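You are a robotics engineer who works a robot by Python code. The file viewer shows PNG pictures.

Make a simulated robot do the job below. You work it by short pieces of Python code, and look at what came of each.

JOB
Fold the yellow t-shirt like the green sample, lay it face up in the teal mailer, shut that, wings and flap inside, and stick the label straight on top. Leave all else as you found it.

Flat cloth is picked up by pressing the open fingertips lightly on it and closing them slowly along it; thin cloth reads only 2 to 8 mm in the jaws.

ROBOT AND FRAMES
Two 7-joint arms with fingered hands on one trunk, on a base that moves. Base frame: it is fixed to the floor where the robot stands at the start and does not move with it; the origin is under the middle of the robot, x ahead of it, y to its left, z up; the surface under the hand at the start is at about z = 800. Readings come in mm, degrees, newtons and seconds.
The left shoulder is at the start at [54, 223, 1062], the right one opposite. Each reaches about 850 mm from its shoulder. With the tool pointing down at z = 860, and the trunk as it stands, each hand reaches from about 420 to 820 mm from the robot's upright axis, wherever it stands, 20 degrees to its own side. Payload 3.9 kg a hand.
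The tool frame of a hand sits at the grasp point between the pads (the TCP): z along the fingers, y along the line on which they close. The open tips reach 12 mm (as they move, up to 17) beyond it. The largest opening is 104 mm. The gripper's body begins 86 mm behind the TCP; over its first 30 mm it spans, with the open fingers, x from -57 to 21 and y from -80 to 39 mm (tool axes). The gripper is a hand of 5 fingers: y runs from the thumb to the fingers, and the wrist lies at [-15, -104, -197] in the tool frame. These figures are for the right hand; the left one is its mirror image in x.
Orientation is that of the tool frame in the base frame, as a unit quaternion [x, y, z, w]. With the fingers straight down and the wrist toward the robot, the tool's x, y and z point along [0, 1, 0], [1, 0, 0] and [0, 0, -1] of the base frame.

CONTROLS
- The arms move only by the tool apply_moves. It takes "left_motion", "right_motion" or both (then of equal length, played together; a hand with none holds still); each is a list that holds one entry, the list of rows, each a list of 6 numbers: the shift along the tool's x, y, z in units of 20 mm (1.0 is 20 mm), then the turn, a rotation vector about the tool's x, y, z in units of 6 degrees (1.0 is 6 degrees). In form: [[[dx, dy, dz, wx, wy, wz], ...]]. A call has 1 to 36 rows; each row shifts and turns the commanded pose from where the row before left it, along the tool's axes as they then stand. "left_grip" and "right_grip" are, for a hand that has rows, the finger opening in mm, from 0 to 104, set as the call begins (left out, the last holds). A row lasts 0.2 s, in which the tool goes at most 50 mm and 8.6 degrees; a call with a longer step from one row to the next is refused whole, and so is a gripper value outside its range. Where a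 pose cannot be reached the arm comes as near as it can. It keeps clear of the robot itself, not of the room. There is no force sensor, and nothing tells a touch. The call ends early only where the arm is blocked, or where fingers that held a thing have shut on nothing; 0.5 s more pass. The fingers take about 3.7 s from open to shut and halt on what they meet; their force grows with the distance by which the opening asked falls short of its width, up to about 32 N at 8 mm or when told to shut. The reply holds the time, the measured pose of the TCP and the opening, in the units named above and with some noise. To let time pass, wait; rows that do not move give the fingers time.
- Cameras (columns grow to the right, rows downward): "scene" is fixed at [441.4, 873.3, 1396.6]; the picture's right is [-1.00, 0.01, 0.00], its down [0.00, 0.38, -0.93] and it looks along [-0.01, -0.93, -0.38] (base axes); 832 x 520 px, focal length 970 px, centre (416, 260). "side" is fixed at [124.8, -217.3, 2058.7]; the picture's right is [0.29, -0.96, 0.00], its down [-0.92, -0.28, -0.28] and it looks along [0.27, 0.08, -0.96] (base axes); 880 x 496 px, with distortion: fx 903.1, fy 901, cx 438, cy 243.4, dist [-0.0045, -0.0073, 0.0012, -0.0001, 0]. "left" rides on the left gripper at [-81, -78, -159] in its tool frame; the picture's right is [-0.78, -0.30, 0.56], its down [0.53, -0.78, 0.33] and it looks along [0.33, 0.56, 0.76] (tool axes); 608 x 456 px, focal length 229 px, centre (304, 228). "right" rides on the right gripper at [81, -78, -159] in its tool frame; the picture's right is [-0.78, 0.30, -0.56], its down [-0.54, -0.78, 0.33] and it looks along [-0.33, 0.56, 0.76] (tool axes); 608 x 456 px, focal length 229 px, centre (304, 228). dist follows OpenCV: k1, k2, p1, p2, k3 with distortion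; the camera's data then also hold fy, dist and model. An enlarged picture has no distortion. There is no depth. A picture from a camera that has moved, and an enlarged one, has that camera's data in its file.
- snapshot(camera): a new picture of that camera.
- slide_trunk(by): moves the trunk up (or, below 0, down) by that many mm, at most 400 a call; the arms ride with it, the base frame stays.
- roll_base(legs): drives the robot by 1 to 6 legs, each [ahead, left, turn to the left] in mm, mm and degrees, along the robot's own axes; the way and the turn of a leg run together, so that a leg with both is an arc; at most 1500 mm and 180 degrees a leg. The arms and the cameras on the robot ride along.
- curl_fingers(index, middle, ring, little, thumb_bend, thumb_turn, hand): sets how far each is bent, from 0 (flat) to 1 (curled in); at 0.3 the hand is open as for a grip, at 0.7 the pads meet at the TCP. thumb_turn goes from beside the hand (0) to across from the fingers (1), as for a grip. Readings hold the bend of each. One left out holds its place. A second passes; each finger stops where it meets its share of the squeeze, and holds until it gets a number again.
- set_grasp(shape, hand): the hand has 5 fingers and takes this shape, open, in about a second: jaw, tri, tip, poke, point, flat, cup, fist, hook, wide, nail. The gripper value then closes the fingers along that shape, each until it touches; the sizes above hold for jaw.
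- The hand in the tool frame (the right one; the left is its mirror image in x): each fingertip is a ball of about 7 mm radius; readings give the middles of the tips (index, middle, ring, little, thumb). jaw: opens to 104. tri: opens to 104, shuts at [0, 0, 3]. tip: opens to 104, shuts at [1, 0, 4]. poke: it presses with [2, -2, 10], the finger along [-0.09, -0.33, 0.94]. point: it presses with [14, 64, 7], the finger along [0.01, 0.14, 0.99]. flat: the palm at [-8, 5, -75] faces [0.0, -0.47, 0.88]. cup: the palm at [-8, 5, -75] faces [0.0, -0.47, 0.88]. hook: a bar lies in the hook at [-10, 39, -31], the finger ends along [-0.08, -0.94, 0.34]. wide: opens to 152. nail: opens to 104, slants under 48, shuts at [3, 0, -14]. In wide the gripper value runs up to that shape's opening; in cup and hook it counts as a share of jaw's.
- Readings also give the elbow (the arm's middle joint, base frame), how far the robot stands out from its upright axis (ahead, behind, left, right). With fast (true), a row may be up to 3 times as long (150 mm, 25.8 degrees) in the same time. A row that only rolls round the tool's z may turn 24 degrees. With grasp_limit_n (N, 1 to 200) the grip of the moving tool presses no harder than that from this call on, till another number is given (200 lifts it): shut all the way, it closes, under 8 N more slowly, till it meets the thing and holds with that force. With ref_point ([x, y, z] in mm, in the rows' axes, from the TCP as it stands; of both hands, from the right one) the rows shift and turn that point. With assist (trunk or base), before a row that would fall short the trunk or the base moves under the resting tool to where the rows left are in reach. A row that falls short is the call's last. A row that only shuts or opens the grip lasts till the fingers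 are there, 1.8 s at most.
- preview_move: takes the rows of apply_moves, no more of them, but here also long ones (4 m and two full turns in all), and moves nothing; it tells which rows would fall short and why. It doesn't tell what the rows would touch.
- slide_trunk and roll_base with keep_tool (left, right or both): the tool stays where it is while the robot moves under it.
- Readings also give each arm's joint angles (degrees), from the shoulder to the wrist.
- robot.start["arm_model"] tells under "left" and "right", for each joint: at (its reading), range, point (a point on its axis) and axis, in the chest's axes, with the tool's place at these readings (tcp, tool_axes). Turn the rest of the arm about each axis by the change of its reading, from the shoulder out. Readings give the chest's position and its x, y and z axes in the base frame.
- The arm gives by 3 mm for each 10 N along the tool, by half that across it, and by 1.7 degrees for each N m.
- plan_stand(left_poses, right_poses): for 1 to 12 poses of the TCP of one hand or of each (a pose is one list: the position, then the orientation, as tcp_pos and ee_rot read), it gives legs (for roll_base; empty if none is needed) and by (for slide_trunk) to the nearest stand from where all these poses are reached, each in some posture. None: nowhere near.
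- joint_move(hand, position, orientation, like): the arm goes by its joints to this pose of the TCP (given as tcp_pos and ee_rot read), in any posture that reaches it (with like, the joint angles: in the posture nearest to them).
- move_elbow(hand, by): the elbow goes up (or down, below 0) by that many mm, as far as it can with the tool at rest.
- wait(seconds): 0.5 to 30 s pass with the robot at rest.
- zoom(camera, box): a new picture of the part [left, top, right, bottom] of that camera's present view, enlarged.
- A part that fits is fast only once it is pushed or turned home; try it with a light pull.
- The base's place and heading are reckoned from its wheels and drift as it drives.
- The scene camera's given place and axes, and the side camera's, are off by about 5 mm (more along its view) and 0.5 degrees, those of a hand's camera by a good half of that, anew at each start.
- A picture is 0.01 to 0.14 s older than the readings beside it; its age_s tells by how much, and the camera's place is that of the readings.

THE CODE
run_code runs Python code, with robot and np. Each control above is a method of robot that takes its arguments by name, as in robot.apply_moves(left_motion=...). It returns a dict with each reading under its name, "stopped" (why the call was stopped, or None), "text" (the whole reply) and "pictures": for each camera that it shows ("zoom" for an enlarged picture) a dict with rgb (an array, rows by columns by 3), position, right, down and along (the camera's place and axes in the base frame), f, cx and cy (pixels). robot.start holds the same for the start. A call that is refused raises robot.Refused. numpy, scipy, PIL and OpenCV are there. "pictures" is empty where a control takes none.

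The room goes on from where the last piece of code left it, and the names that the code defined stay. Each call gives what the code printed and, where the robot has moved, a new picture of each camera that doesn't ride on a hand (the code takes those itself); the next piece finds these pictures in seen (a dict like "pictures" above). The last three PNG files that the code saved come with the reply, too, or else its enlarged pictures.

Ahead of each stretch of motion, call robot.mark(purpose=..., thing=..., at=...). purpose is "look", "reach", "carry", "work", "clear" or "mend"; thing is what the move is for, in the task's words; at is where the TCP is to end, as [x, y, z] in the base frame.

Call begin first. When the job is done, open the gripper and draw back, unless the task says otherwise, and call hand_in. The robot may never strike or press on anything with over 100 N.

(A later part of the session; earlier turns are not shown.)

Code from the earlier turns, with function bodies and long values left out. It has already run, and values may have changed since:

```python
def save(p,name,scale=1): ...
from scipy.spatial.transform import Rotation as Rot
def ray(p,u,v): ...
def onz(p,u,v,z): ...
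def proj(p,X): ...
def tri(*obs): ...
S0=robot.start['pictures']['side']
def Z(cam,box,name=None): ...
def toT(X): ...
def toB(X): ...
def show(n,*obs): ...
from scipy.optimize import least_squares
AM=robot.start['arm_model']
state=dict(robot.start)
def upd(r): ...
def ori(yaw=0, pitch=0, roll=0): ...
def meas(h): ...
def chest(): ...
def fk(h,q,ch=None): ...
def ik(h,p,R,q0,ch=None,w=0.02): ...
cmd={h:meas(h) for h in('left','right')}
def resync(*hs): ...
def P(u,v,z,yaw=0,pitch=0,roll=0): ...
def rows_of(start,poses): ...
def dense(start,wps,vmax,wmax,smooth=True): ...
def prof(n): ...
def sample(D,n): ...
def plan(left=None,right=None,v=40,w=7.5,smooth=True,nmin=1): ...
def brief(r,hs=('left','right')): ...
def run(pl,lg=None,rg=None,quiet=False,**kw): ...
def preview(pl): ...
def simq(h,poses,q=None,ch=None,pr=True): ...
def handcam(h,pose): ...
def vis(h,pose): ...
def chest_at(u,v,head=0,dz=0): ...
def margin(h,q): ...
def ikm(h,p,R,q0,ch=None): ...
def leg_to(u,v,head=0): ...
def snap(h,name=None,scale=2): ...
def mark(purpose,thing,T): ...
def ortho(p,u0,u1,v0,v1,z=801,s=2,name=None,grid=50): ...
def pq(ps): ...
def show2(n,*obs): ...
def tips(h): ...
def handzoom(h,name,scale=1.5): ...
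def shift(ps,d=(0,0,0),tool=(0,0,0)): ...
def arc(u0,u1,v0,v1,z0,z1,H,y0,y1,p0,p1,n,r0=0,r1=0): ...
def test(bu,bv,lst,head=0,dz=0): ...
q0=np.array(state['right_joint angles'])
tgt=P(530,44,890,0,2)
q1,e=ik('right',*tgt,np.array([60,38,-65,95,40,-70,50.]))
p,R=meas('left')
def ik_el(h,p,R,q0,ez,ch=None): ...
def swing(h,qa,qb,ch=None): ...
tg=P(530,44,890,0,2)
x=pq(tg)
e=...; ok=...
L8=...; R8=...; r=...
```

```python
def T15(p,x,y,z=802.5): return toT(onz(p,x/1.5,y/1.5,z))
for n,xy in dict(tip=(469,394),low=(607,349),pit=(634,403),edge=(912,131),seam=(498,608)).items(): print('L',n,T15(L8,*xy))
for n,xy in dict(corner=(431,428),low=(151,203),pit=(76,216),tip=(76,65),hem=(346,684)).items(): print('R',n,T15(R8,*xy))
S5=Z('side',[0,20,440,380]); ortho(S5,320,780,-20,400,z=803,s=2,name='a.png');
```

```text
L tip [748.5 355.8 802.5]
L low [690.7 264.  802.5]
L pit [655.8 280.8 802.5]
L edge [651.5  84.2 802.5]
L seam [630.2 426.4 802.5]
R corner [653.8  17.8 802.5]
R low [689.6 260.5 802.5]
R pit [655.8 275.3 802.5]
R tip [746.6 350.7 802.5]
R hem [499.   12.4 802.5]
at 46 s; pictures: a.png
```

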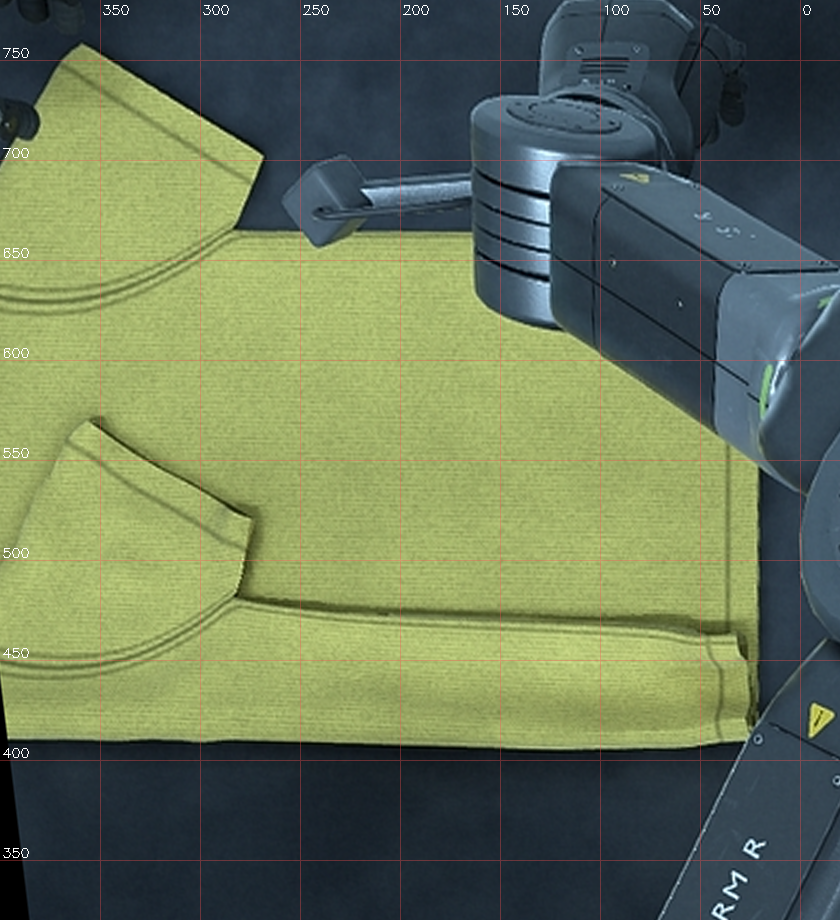

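```python
mark('reach','yellow t-shirt',[698,333,810])
pl=plan(left=[P(698,333,830,-25,2),P(698,333,810,-25,2)],right=[P(630,42,835,0,2),P(630,42,810,0,2)],v=12)
r=run(pl)
print(toT(tips('left')),toT(tips('right')))
handzoom('left','l.png'); handzoom('right','r.png');
```

```text
t 48.7 stopped: None
  left T [698.4 332.6 813.2] err [ 0.4 -0.4  3.2] 0.0deg open 34.6 q [  84.   16. -115.   51.   88.  -26.   20.] elbow [ 367.  532. 1137.]
  right T [630.2  42.3 813.2] err [0.2 0.3 3.2] 0.2deg open 30.2 q [  91.   32. -125.   82.   47.  -38.   83.] elbow [ 336. -144. 1178.]
[[716.1 317.3 810.5]
 [724.2 332.6 810.4]
 [730.  347.6 814.1]
 [737.8 361.5 826.1]
 [677.5 342.6 810.9]] [[652.1  48.2 810.3]
 [651.8  31.2 810.2]
 [652.3  14.7 813.1]
 [653.6  -0.4 825.1]
 [607.1  43.  809.3]]
at 49 s; pictures: scene, side, l.png, r.png
```

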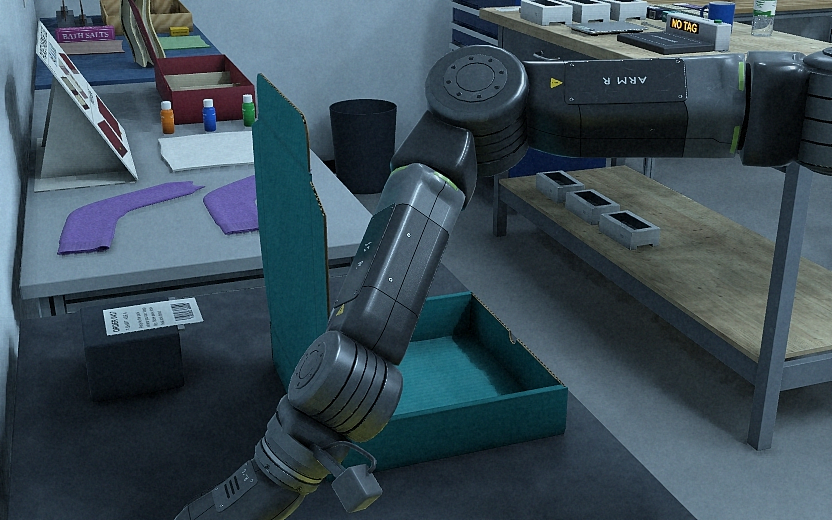

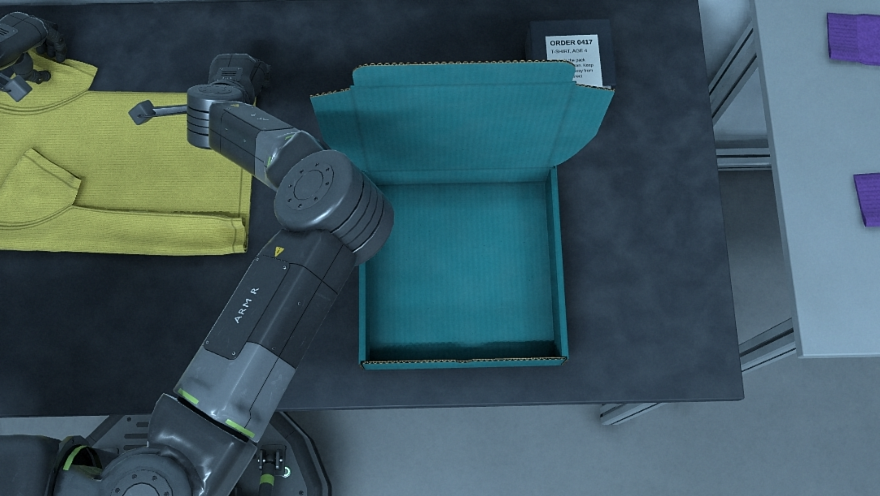

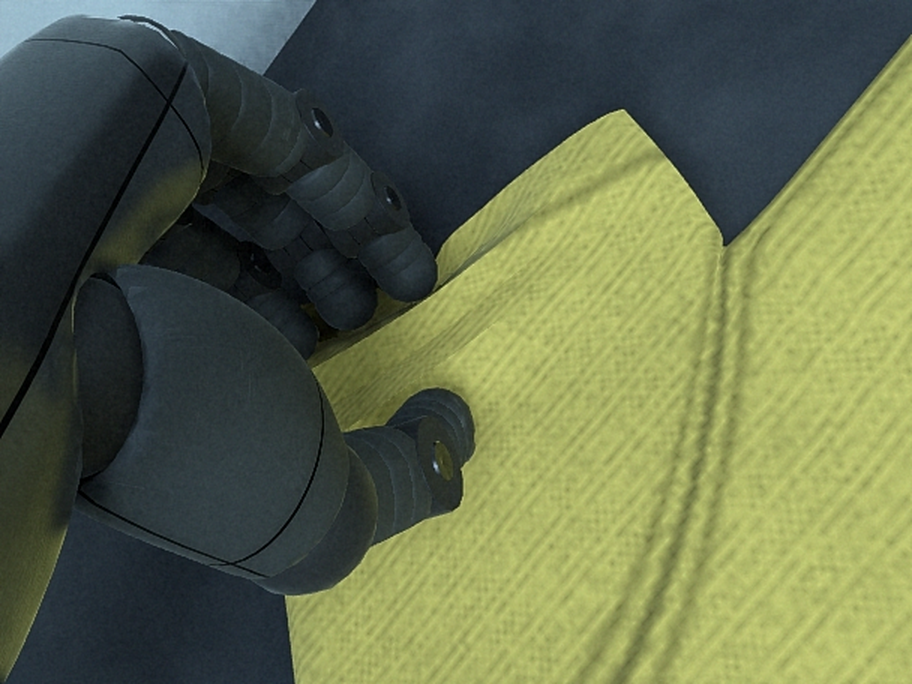

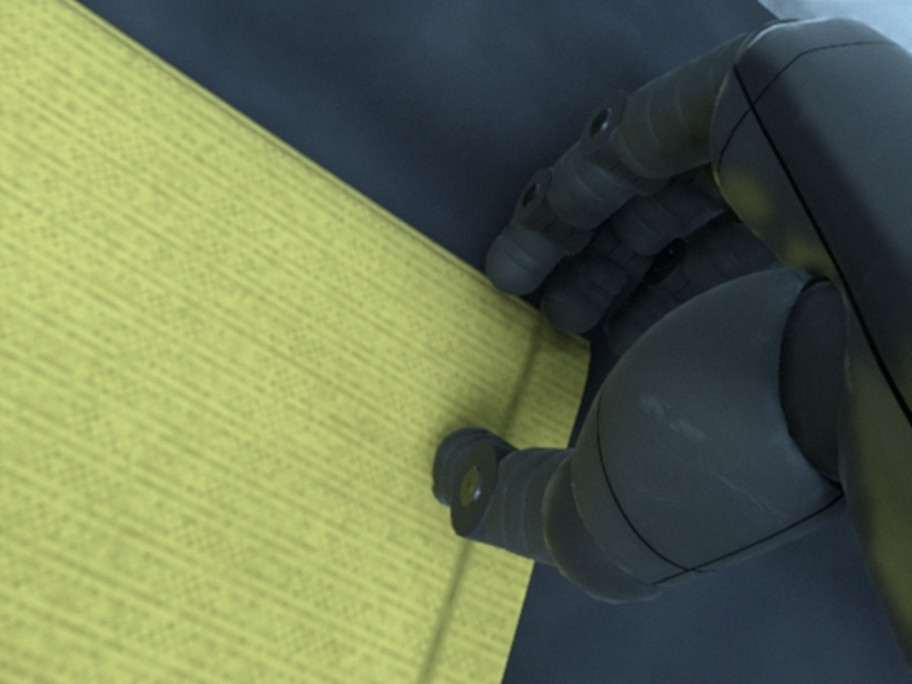

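```python
mark('work','yellow t-shirt',[682,340,810])
n=9
pl={'left':[shift(cmd['left'],tool=(0,-17*min(1,(i+1)/6),0)) for i in range(n)],'right':[shift(cmd['right'],tool=(0,-13*min(1,(i+1)/5),0)) for i in range(n)]}
r=run(pl,lg=0,rg=0)
print(toT(tips('left')),toT(tips('right')))
handzoom('left','l.png'); handzoom('right','r.png')
S5=Z('side',[0,20,440,380]); ortho(S5,320,780,-20,400,z=803,s=2,name='a.png');
```

```text
t 51.5 stopped: None
  left T [684.4 338.8 813.1] err [ 1.8 -1.4  3.7] 0.4deg open 4.3 q [  86.   18. -120.   58.   83.  -23.   28.] elbow [ 364.  548. 1150.]
  right T [618.1  42.3 812.1] err [1.1 0.3 2.6] 0.1deg open 0.0 q [  91.   34. -124.   85.   44.  -40.   85.] elbow [ 332. -152. 1177.]
[[694.2 328.3 809.4]
 [696.5 345.7 810.1]
 [699.9 362.5 813.3]
 [707.3 374.8 825.6]
 [686.7 336.3 815.3]] [[618.4  48.3 809.1]
 [617.6  31.2 808. ]
 [618.   14.3 811.4]
 [619.4  -0.9 823.7]
 [617.5  40.  811. ]]
at 52 s; pictures: scene, side, l.png, r.png, a.png
```

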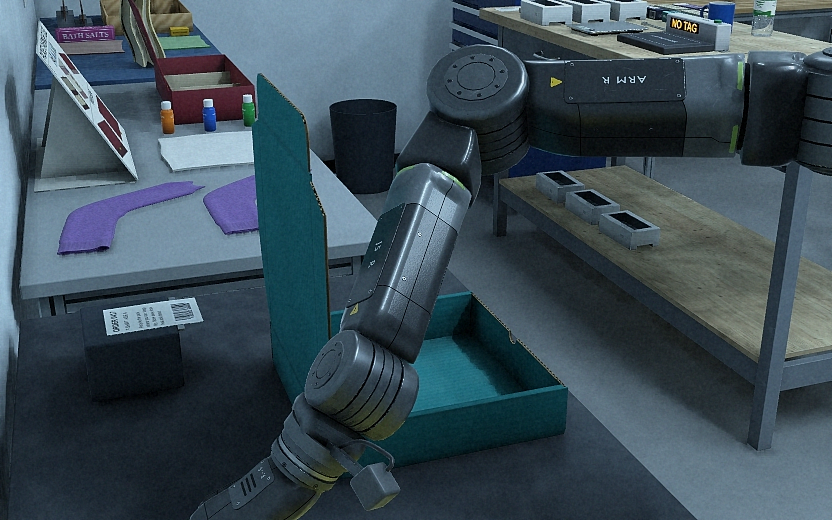

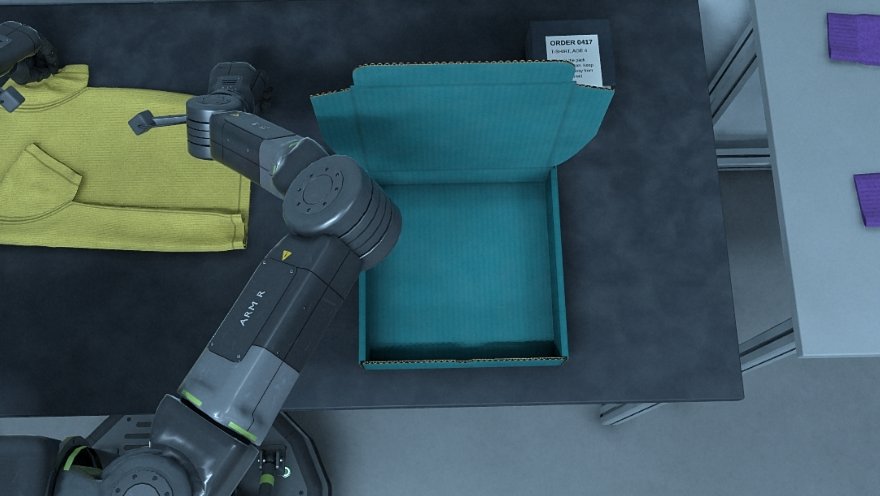

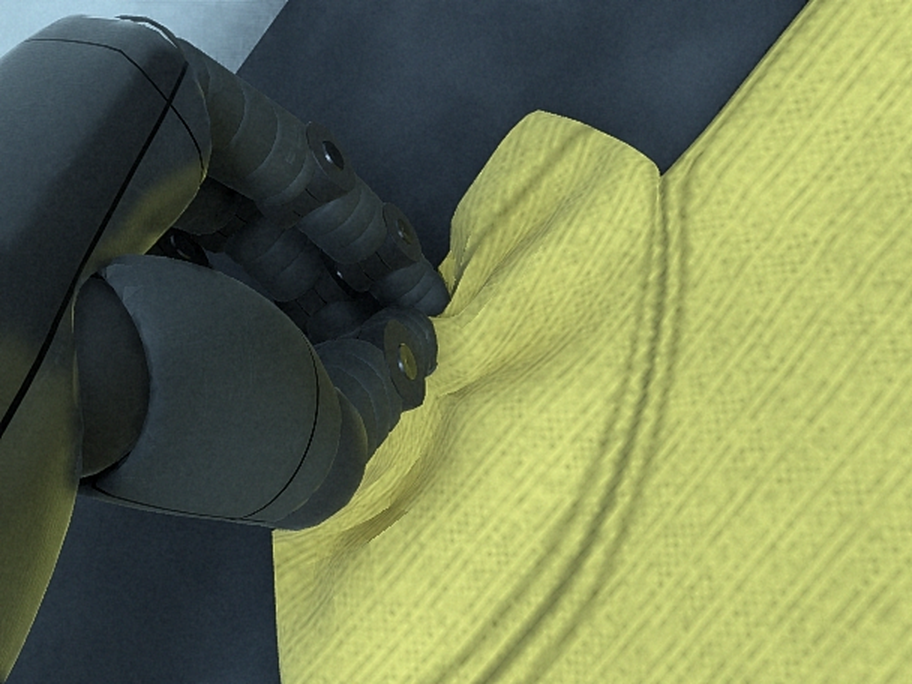

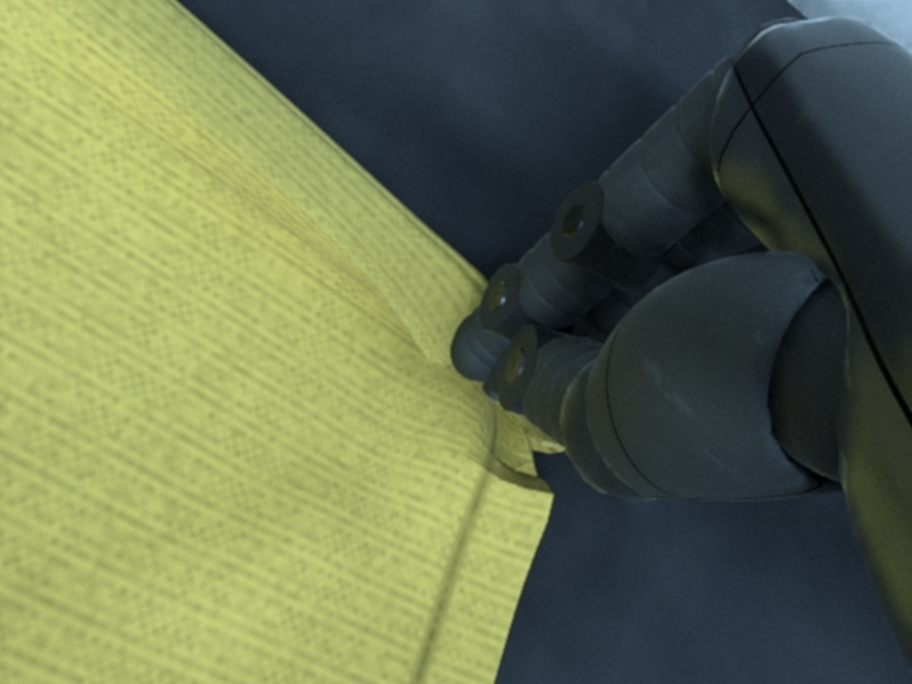

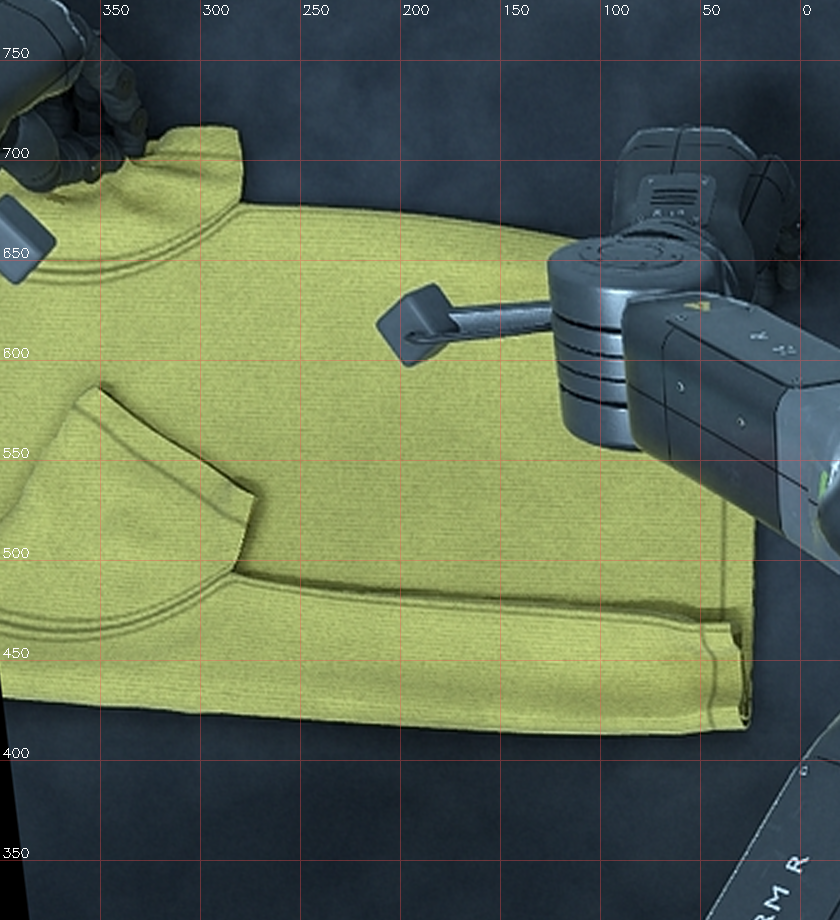

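```python
aL=arc(683,529,340,344,812,826,76,-25,5,2,26,18); aR=arc(617,555,42,44,811,823,38,0,0,2,26,18)
preview({'left':aL,'right':aR})
mark('work','yellow t-shirt',[529,344,826])
r=run({'left':aL[:9],'right':aR[:9]})
L4=snap('left','l.png',1.5); R4=snap('right','r.png',1.5)
```

```text
every row is in reach
left fingertips at the last pose, as now bent (base frame): [[410.0, 492.0, 828.0], [399.0, 506.0, 827.0], [389.0, 517.0, 827.0], [379.0, 530.0, 839.0], [398.0, 491.0, 829.0]]
right fingertips at the last pose, as now bent (base frame): [[513.0, 223.0, 820.0], [518.0, 205.0, 819.0], [523.0, 189.0, 822.0], [524.0, 174.0, 834.0], [515.0, 214.0, 822.0]]
t 54.8 stopped: None
  left T [607.4 341.6 894.7] err [ 1.4 -0.4 -0.3] 0.2deg open 0.4 q [  91.   34. -112.  100.   28.  -50.   88.] elbow [ 331.  631. 1178.]
  right T [587.2  43.5 854.3] err [ 1.2  0.5 -0.7] 0.2deg open 0.0 q [  91.   43. -120.  104.   20.  -52.  100.] elbow [ 301. -195. 1175.]
at 55 s; pictures: scene, side, l.png, r.png
```

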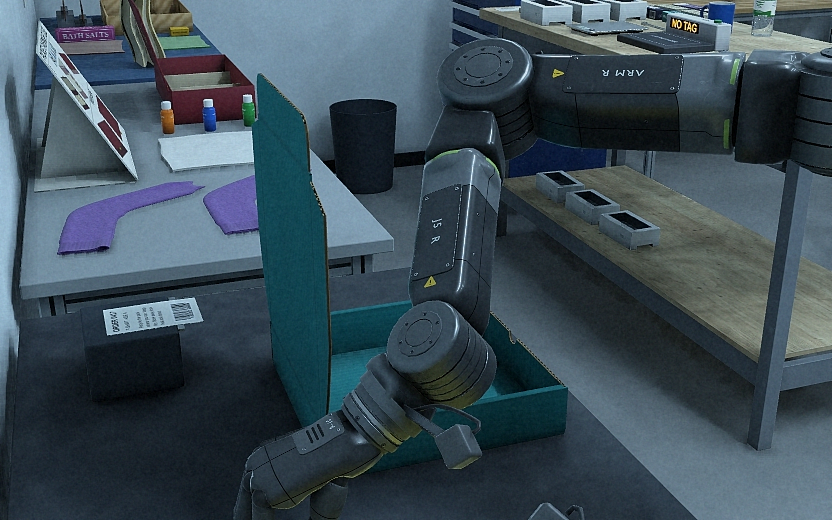

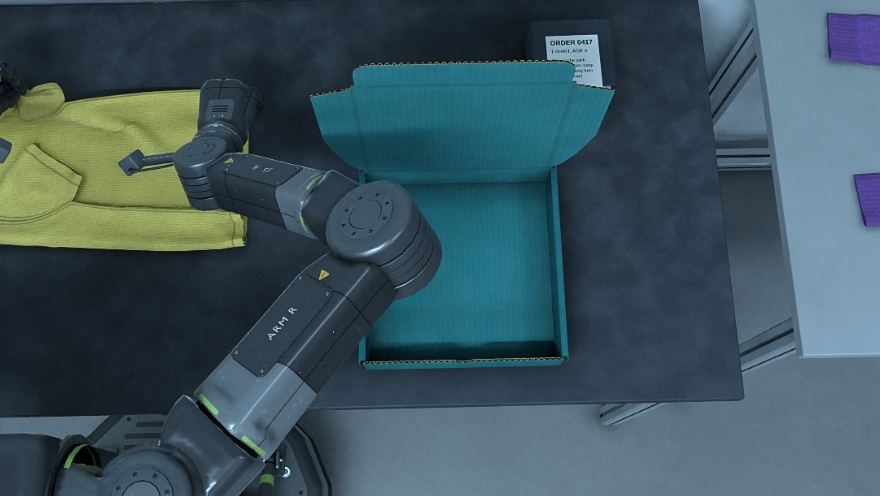

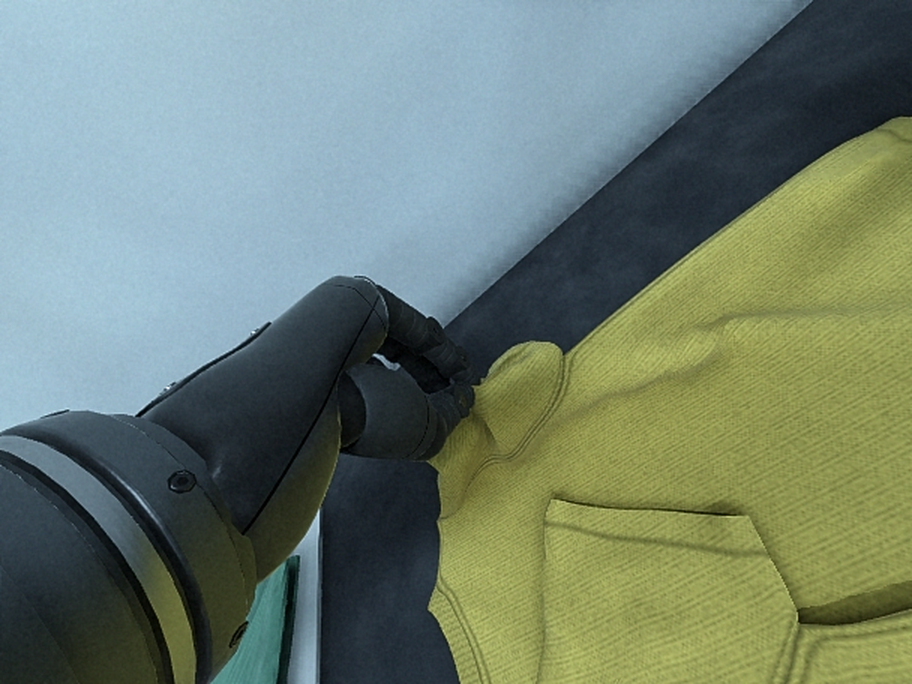

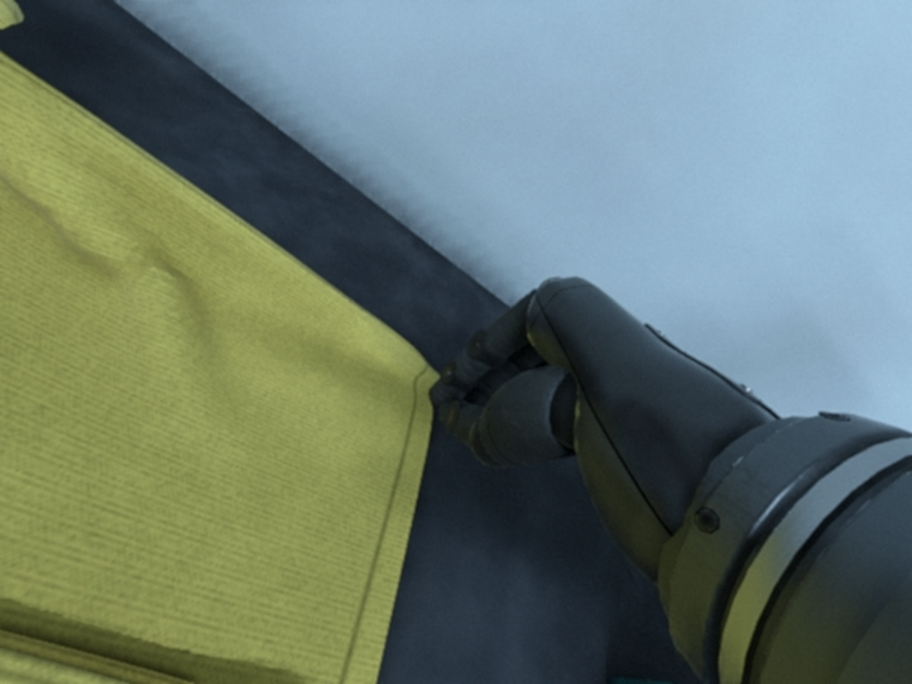

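```python
print(state['left_fingertips'],state['right_fingertips'],state['left_bend'],state['right_bend'])
handzoom('left','l.png',2)
S5=Z('side',[0,20,440,380]); ortho(S5,380,780,-20,400,z=803,s=2.2,name='a.png')
ortho(L4,450,780,0,500,z=804,s=2.2,name='b.png');
```

```text
[[-7.4, 13.0, 4.1], [10.3, 7.1, 4.8], [27.1, 2.1, 0.0], [42.9, 4.0, -11.6], [-1.2, 4.2, -2.8]] [[6.8, 3.7, 3.7], [-11.8, 2.2, 3.4], [-27.7, 4.8, 0.2], [-42.0, 4.8, -12.2], [-3.5, -3.0, 0.4]] [0.64, 0.69, 0.71, 0.71, 0.75, 1.0] [0.7, 0.71, 0.71, 0.71, 0.72, 1.0]
at 55 s; pictures: l.png, a.png, b.png
```

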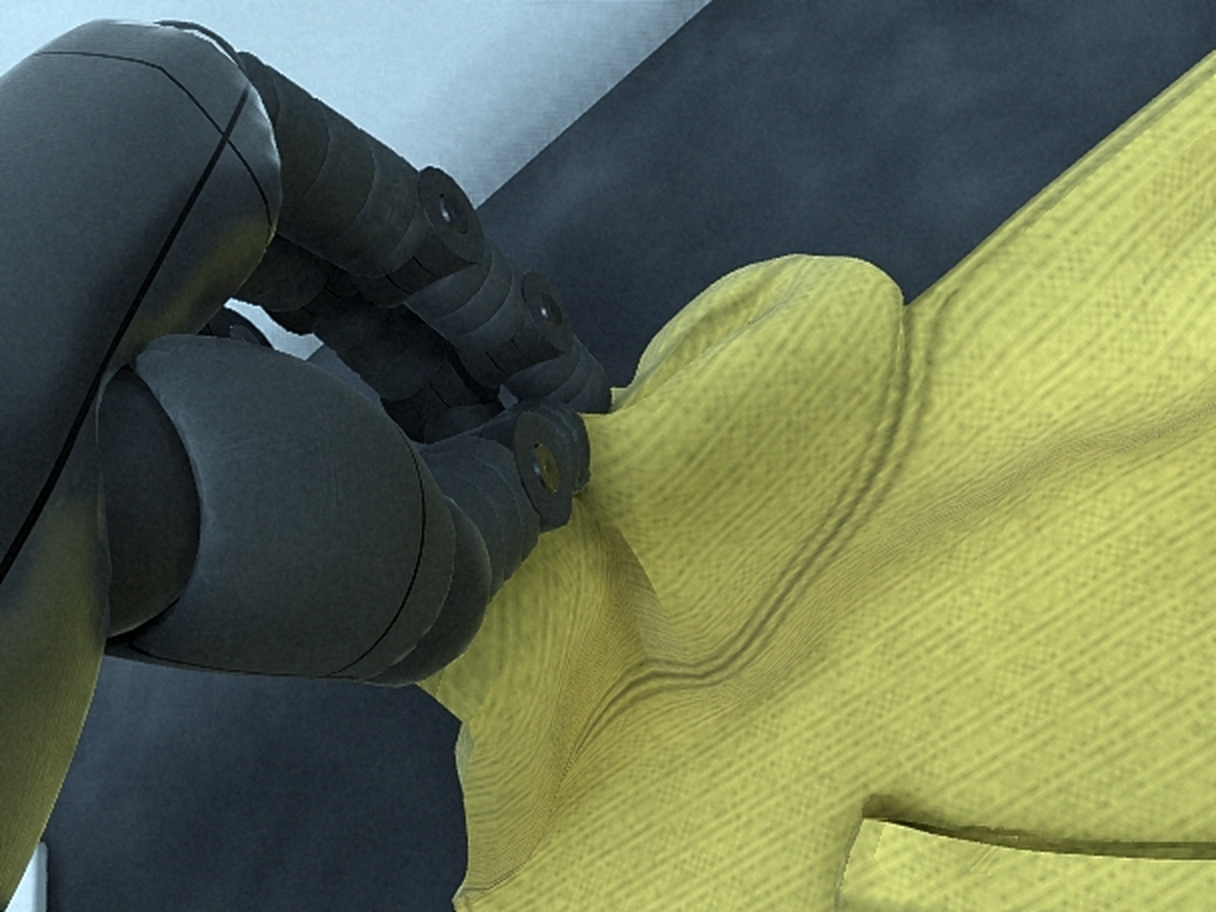

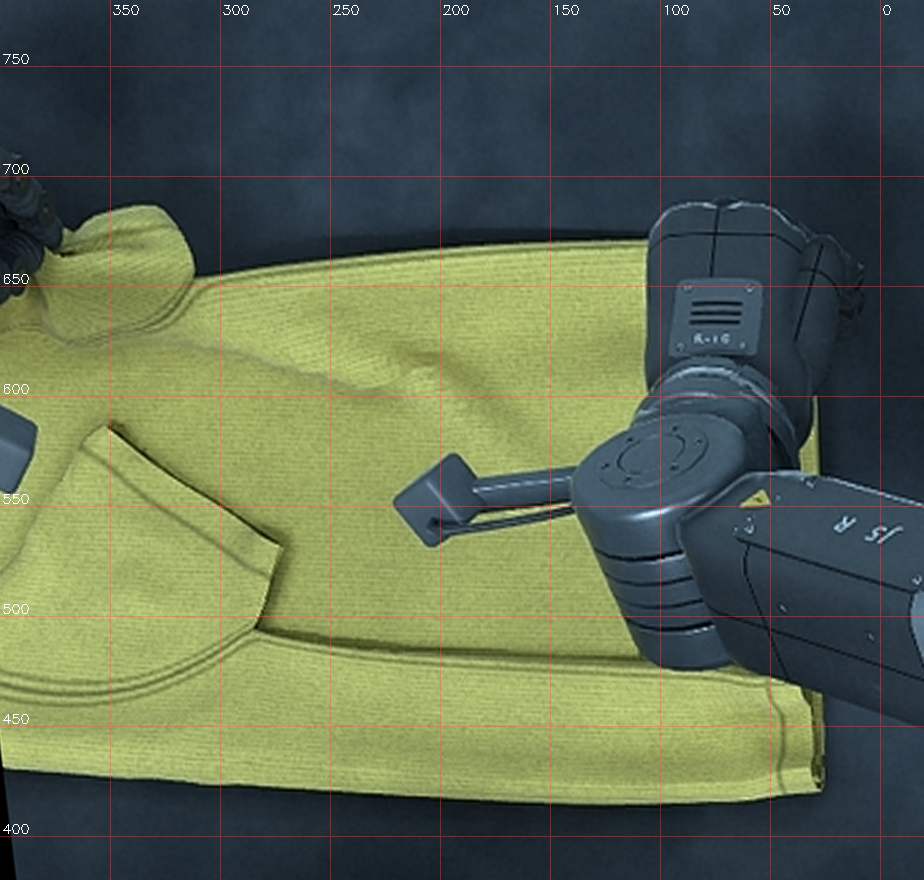

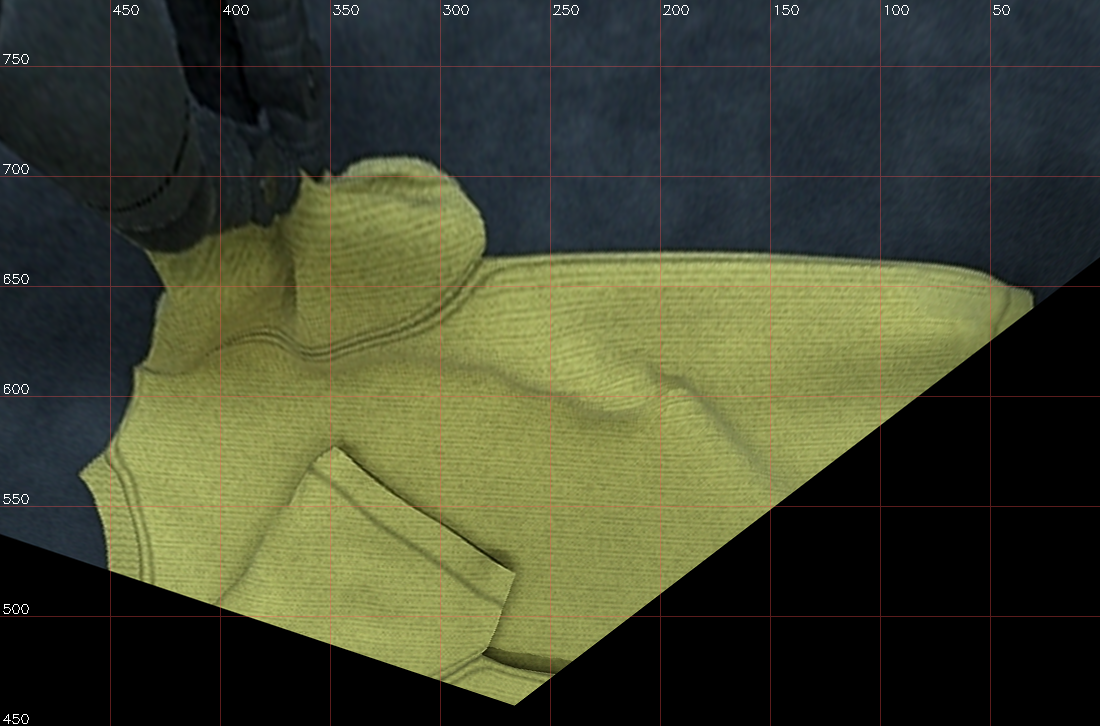

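```python
ZR=handzoom('right','r.png',2)
ZL=Z('left',[520,30,608,130]); save(ZL,'a.png',1.5)
ZC=Z('scene',[150,420,400,520]); save(ZC,'b.png')
show('pit',(L4,565/1.5,353/1.5),(R4,0,48/1.5))
print(toT(onz(S0,66,100,803)))
show('pit',(L4,565/1.5,353/1.5),(seen['side'],66,100))
```

```text
pit B [502.  459.5 858.2] T [620.4 279.7 858.2] [0.1, 0.1]
[657.1 309.6 803. ]
pit B [506.9 463.5 857.6] T [626.3 282.  857.6] [4.8, 4.8]
at 55 s; pictures: r.png, a.png, b.png
```

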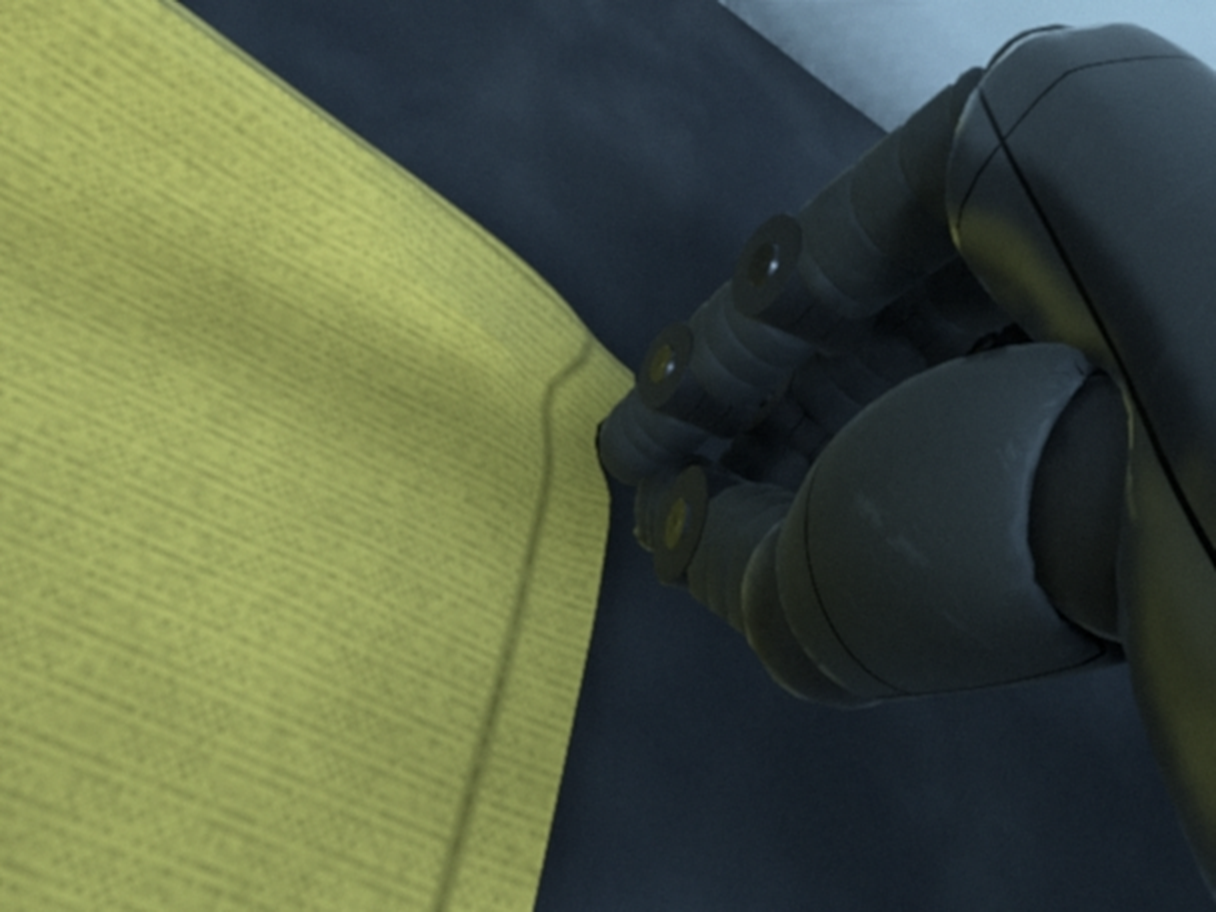

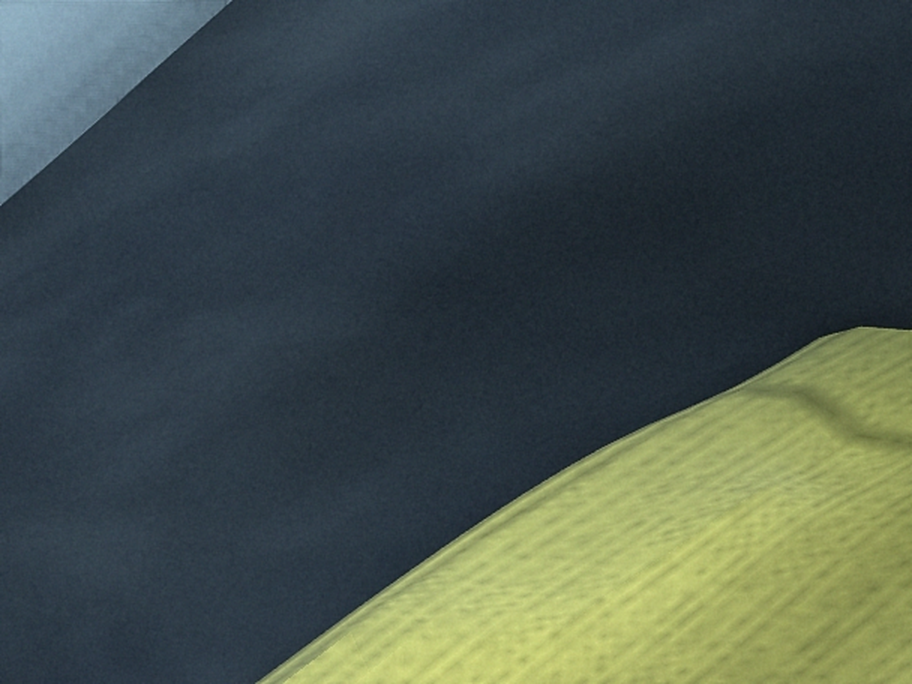

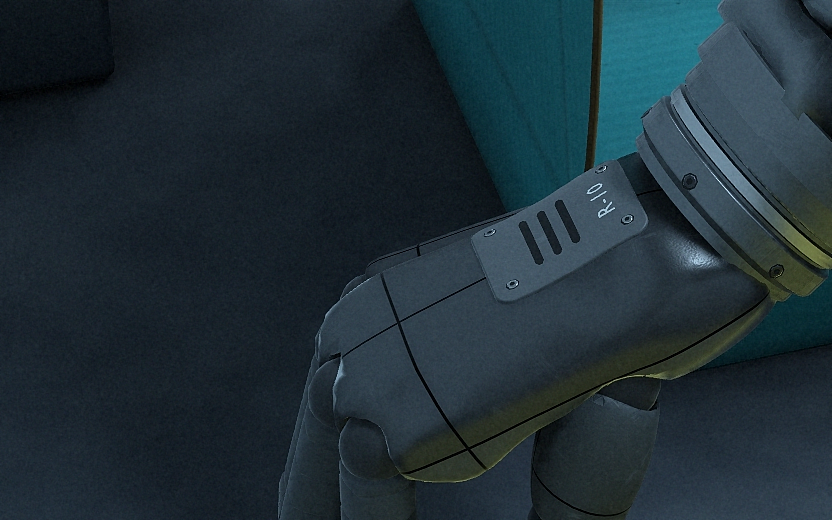

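```python
mark('mend','yellow t-shirt',[622,48,830])
r=run(plan(right=[P(620,48,832,0,5)],v=10,nmin=7),rg=38)
R9=snap('right'); ZR=handzoom('right','r.png',2)
ortho(R9,540,700,-20,200,z=804,s=4,name='a.png',grid=20); print(toT(tips('right')))
```

```text
t 56.6 stopped: None
  right T [620.2  48.1 831.4] err [ 0.2  0.1 -0.6] 0.2deg open 36.5 q [  92.   35. -123.   89.   39.  -42.   89.] elbow [ 328. -158. 1183.]
[[646.6  54.1 829.7]
 [647.1  36.3 830.3]
 [645.9  19.6 833.2]
 [647.1   5.  845.3]
 [593.6  48.2 826.2]]
at 57 s; pictures: scene, side, r.png, a.png
```

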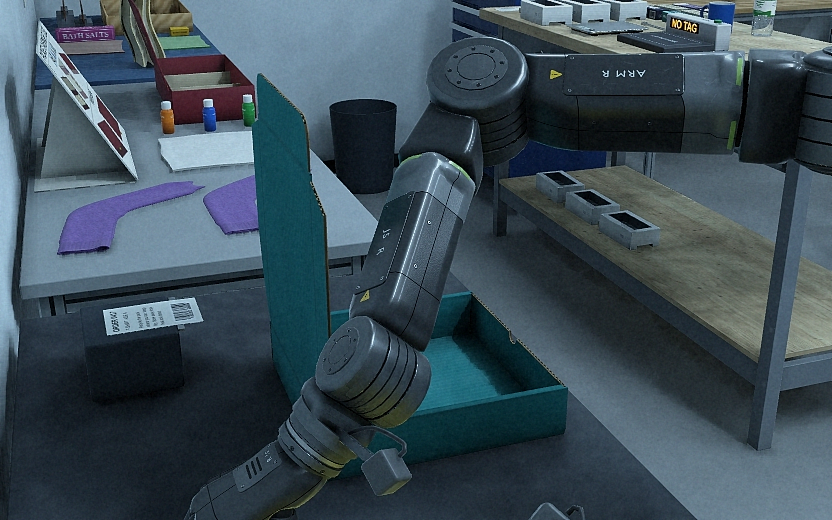

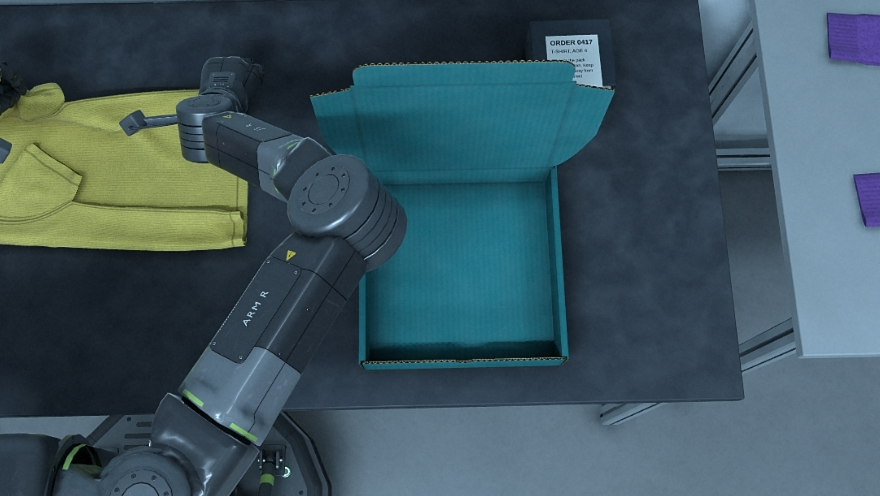

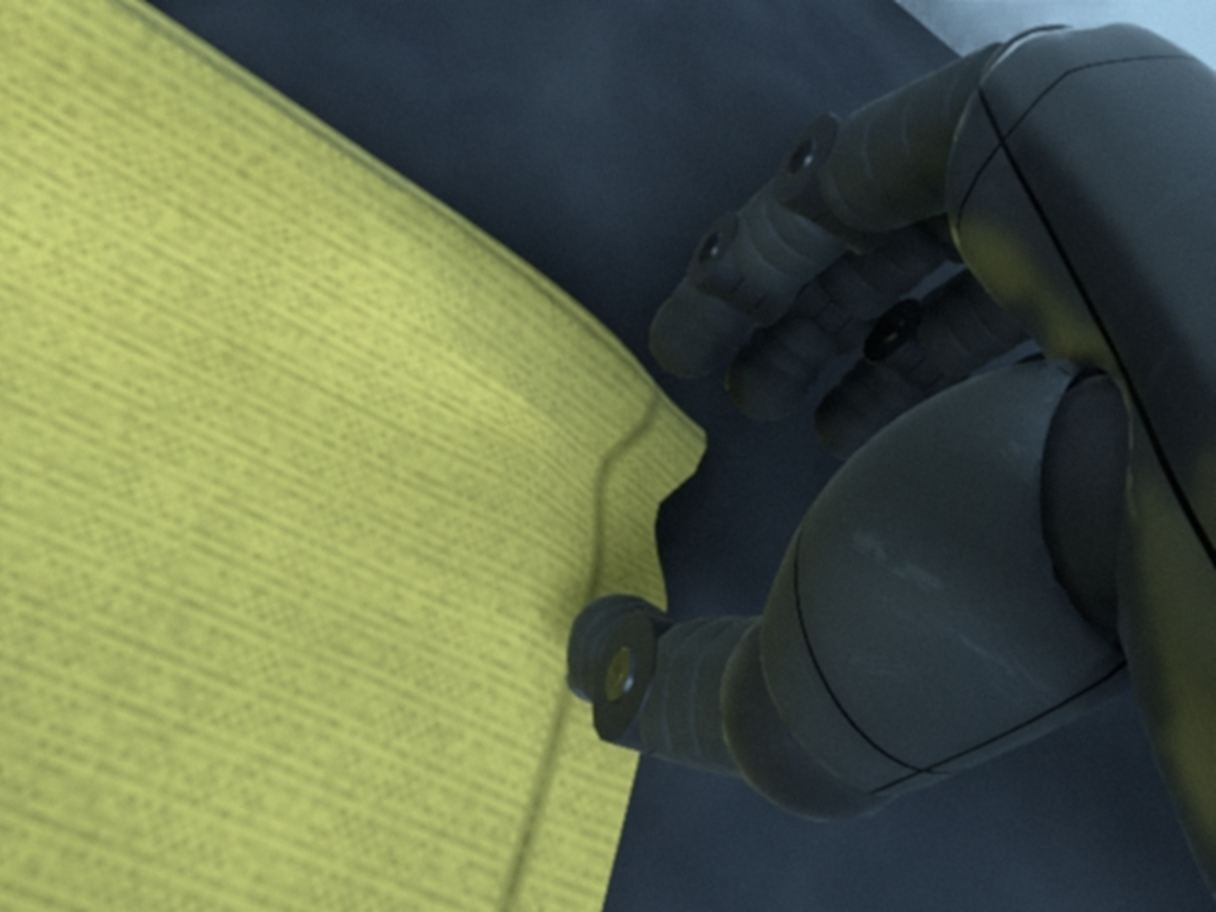

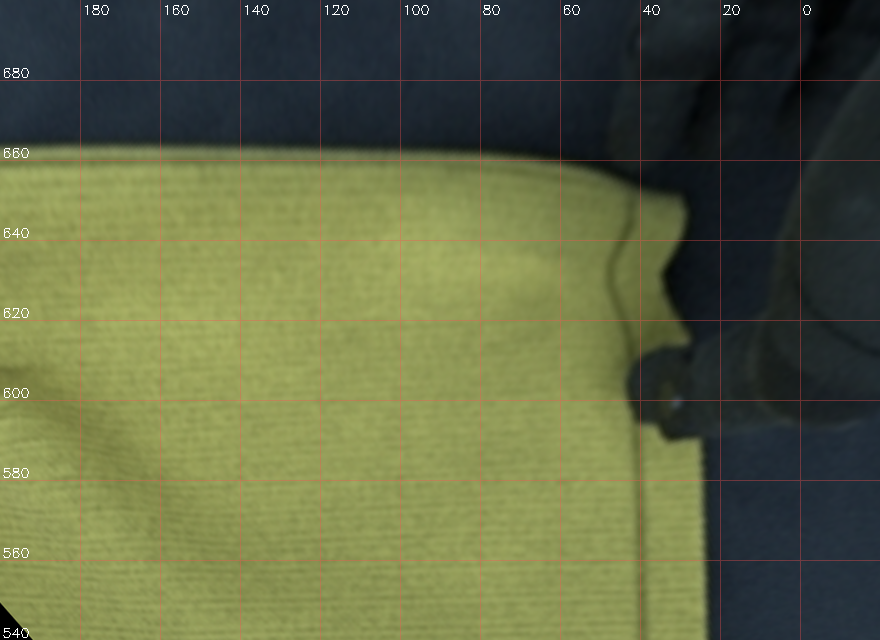

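```python
mark('mend','yellow t-shirt',[620,52,809])
r=run(plan(right=[P(626,52,822,0,4),P(626,52,808.5,0,4)],v=7),rg=33)
print(toT(tips('right')))
n=9
pl={'right':[shift(cmd['right'],tool=(0,-4*min(1,(i+1)/5),0)) for i in range(n)]}
r=run(pl,rg=0)
print(state['right_fingertips'])
handzoom('right','r.png',2);
```

```text
t 58.0 stopped: None
  right T [627.1  53.4 813.8] err [1.1 1.4 5.3] 0.1deg open 33.1 q [  90.   32. -123.   84.   40.  -40.   87.] elbow [ 335. -145. 1171.]
[[651.5  59.4 811.5]
 [651.6  42.3 811.2]
 [651.3  25.8 816. ]
 [652.1  10.1 828.3]
 [601.6  52.3 808.5]]
t 61.8 stopped: None
  right T [624.1  52.9 812. ] err [2.  0.9 3.8] 0.3deg open 0.0 q [  90.   33. -122.   85.   39.  -41.   88.] elbow [ 334. -148. 1169.]
[[6.3, -1.4, 2.8], [-10.1, 3.4, 3.4], [-28.5, -0.9, 0.2], [-43.3, 1.9, -11.8], [-1.1, -4.6, 0.8]]
at 62 s; pictures: scene, side, r.png
```

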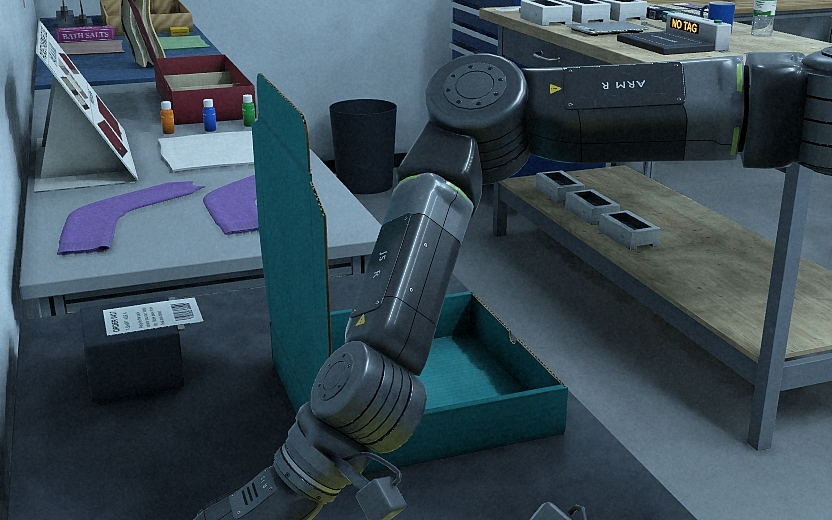

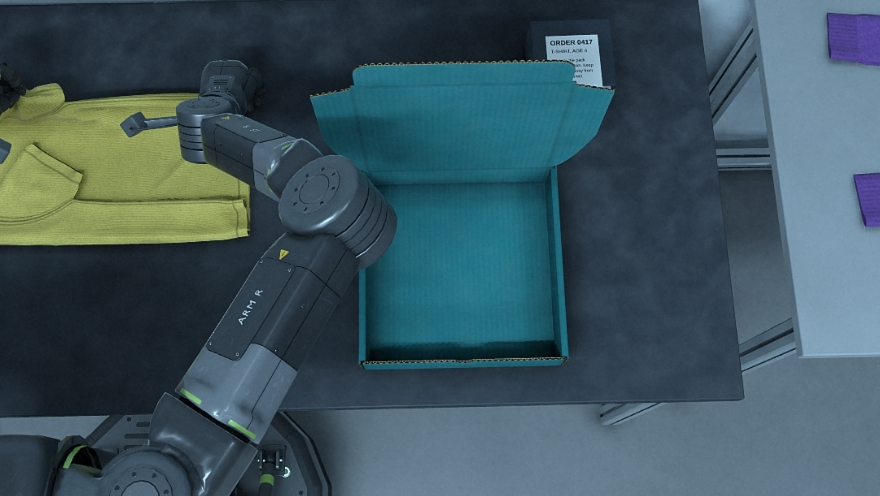

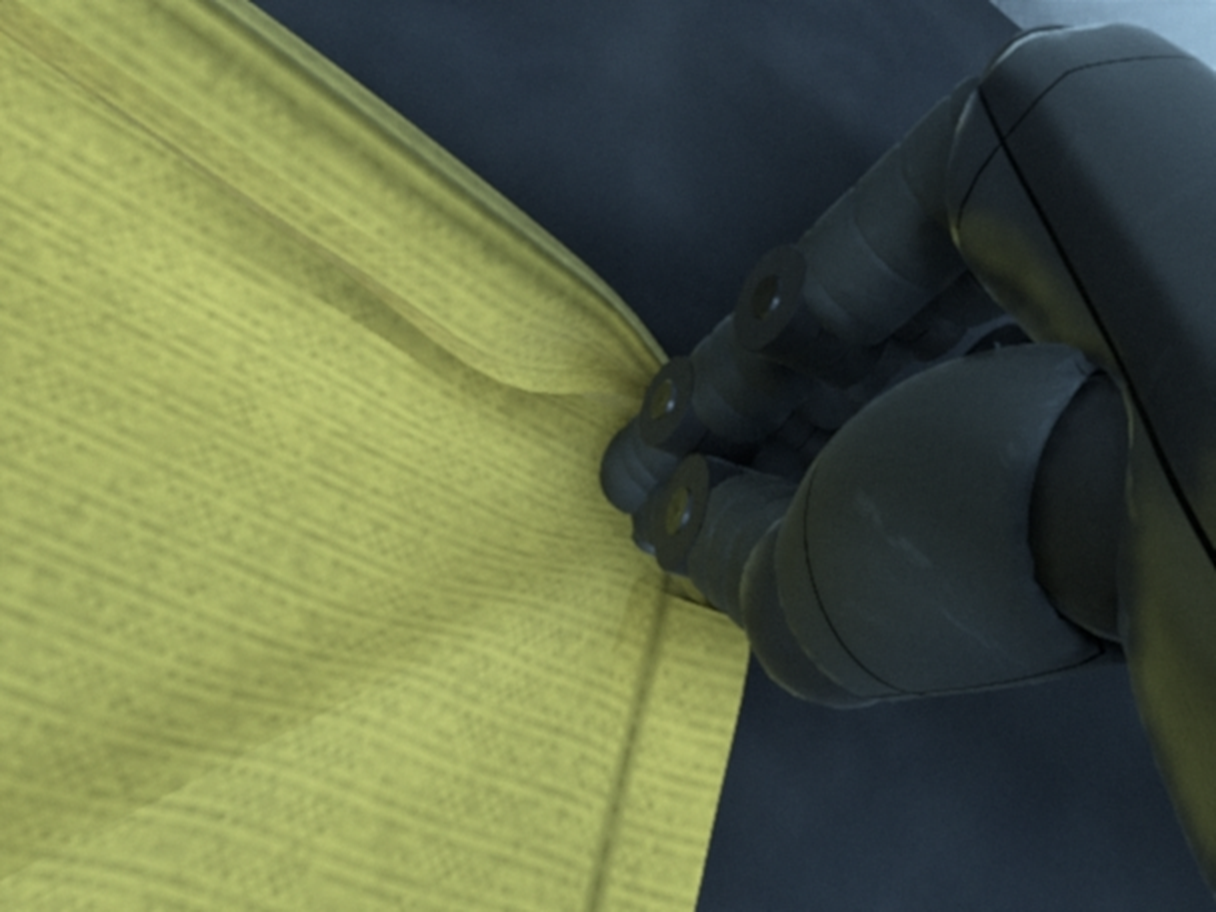

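```python
mark('work','yellow t-shirt',[605,52,845])
r=run(plan(right=[P(620,52,825,0,6),P(608,52,843,0,12)],v=8))
print(state['right_fingertips'])
R9=snap('right','r.png',1.5); L9=snap('left','l.png',1.5); handzoom('right','a.png',2);
```

```text
t 64.5 stopped: None
  right T [609.   52.1 842.7] err [ 1.   0.1 -0.3] 0.2deg open 0.0 q [  90.   38. -121.   96.   24.  -48.   98.] elbow [ 317. -175. 1174.]
[[6.3, -1.4, 2.8], [-10.2, 2.5, 5.0], [-28.5, -0.9, 0.2], [-43.3, 1.9, -11.8], [-0.4, -3.2, 1.0]]
at 65 s; pictures: scene, side, r.png, l.png, a.png
```

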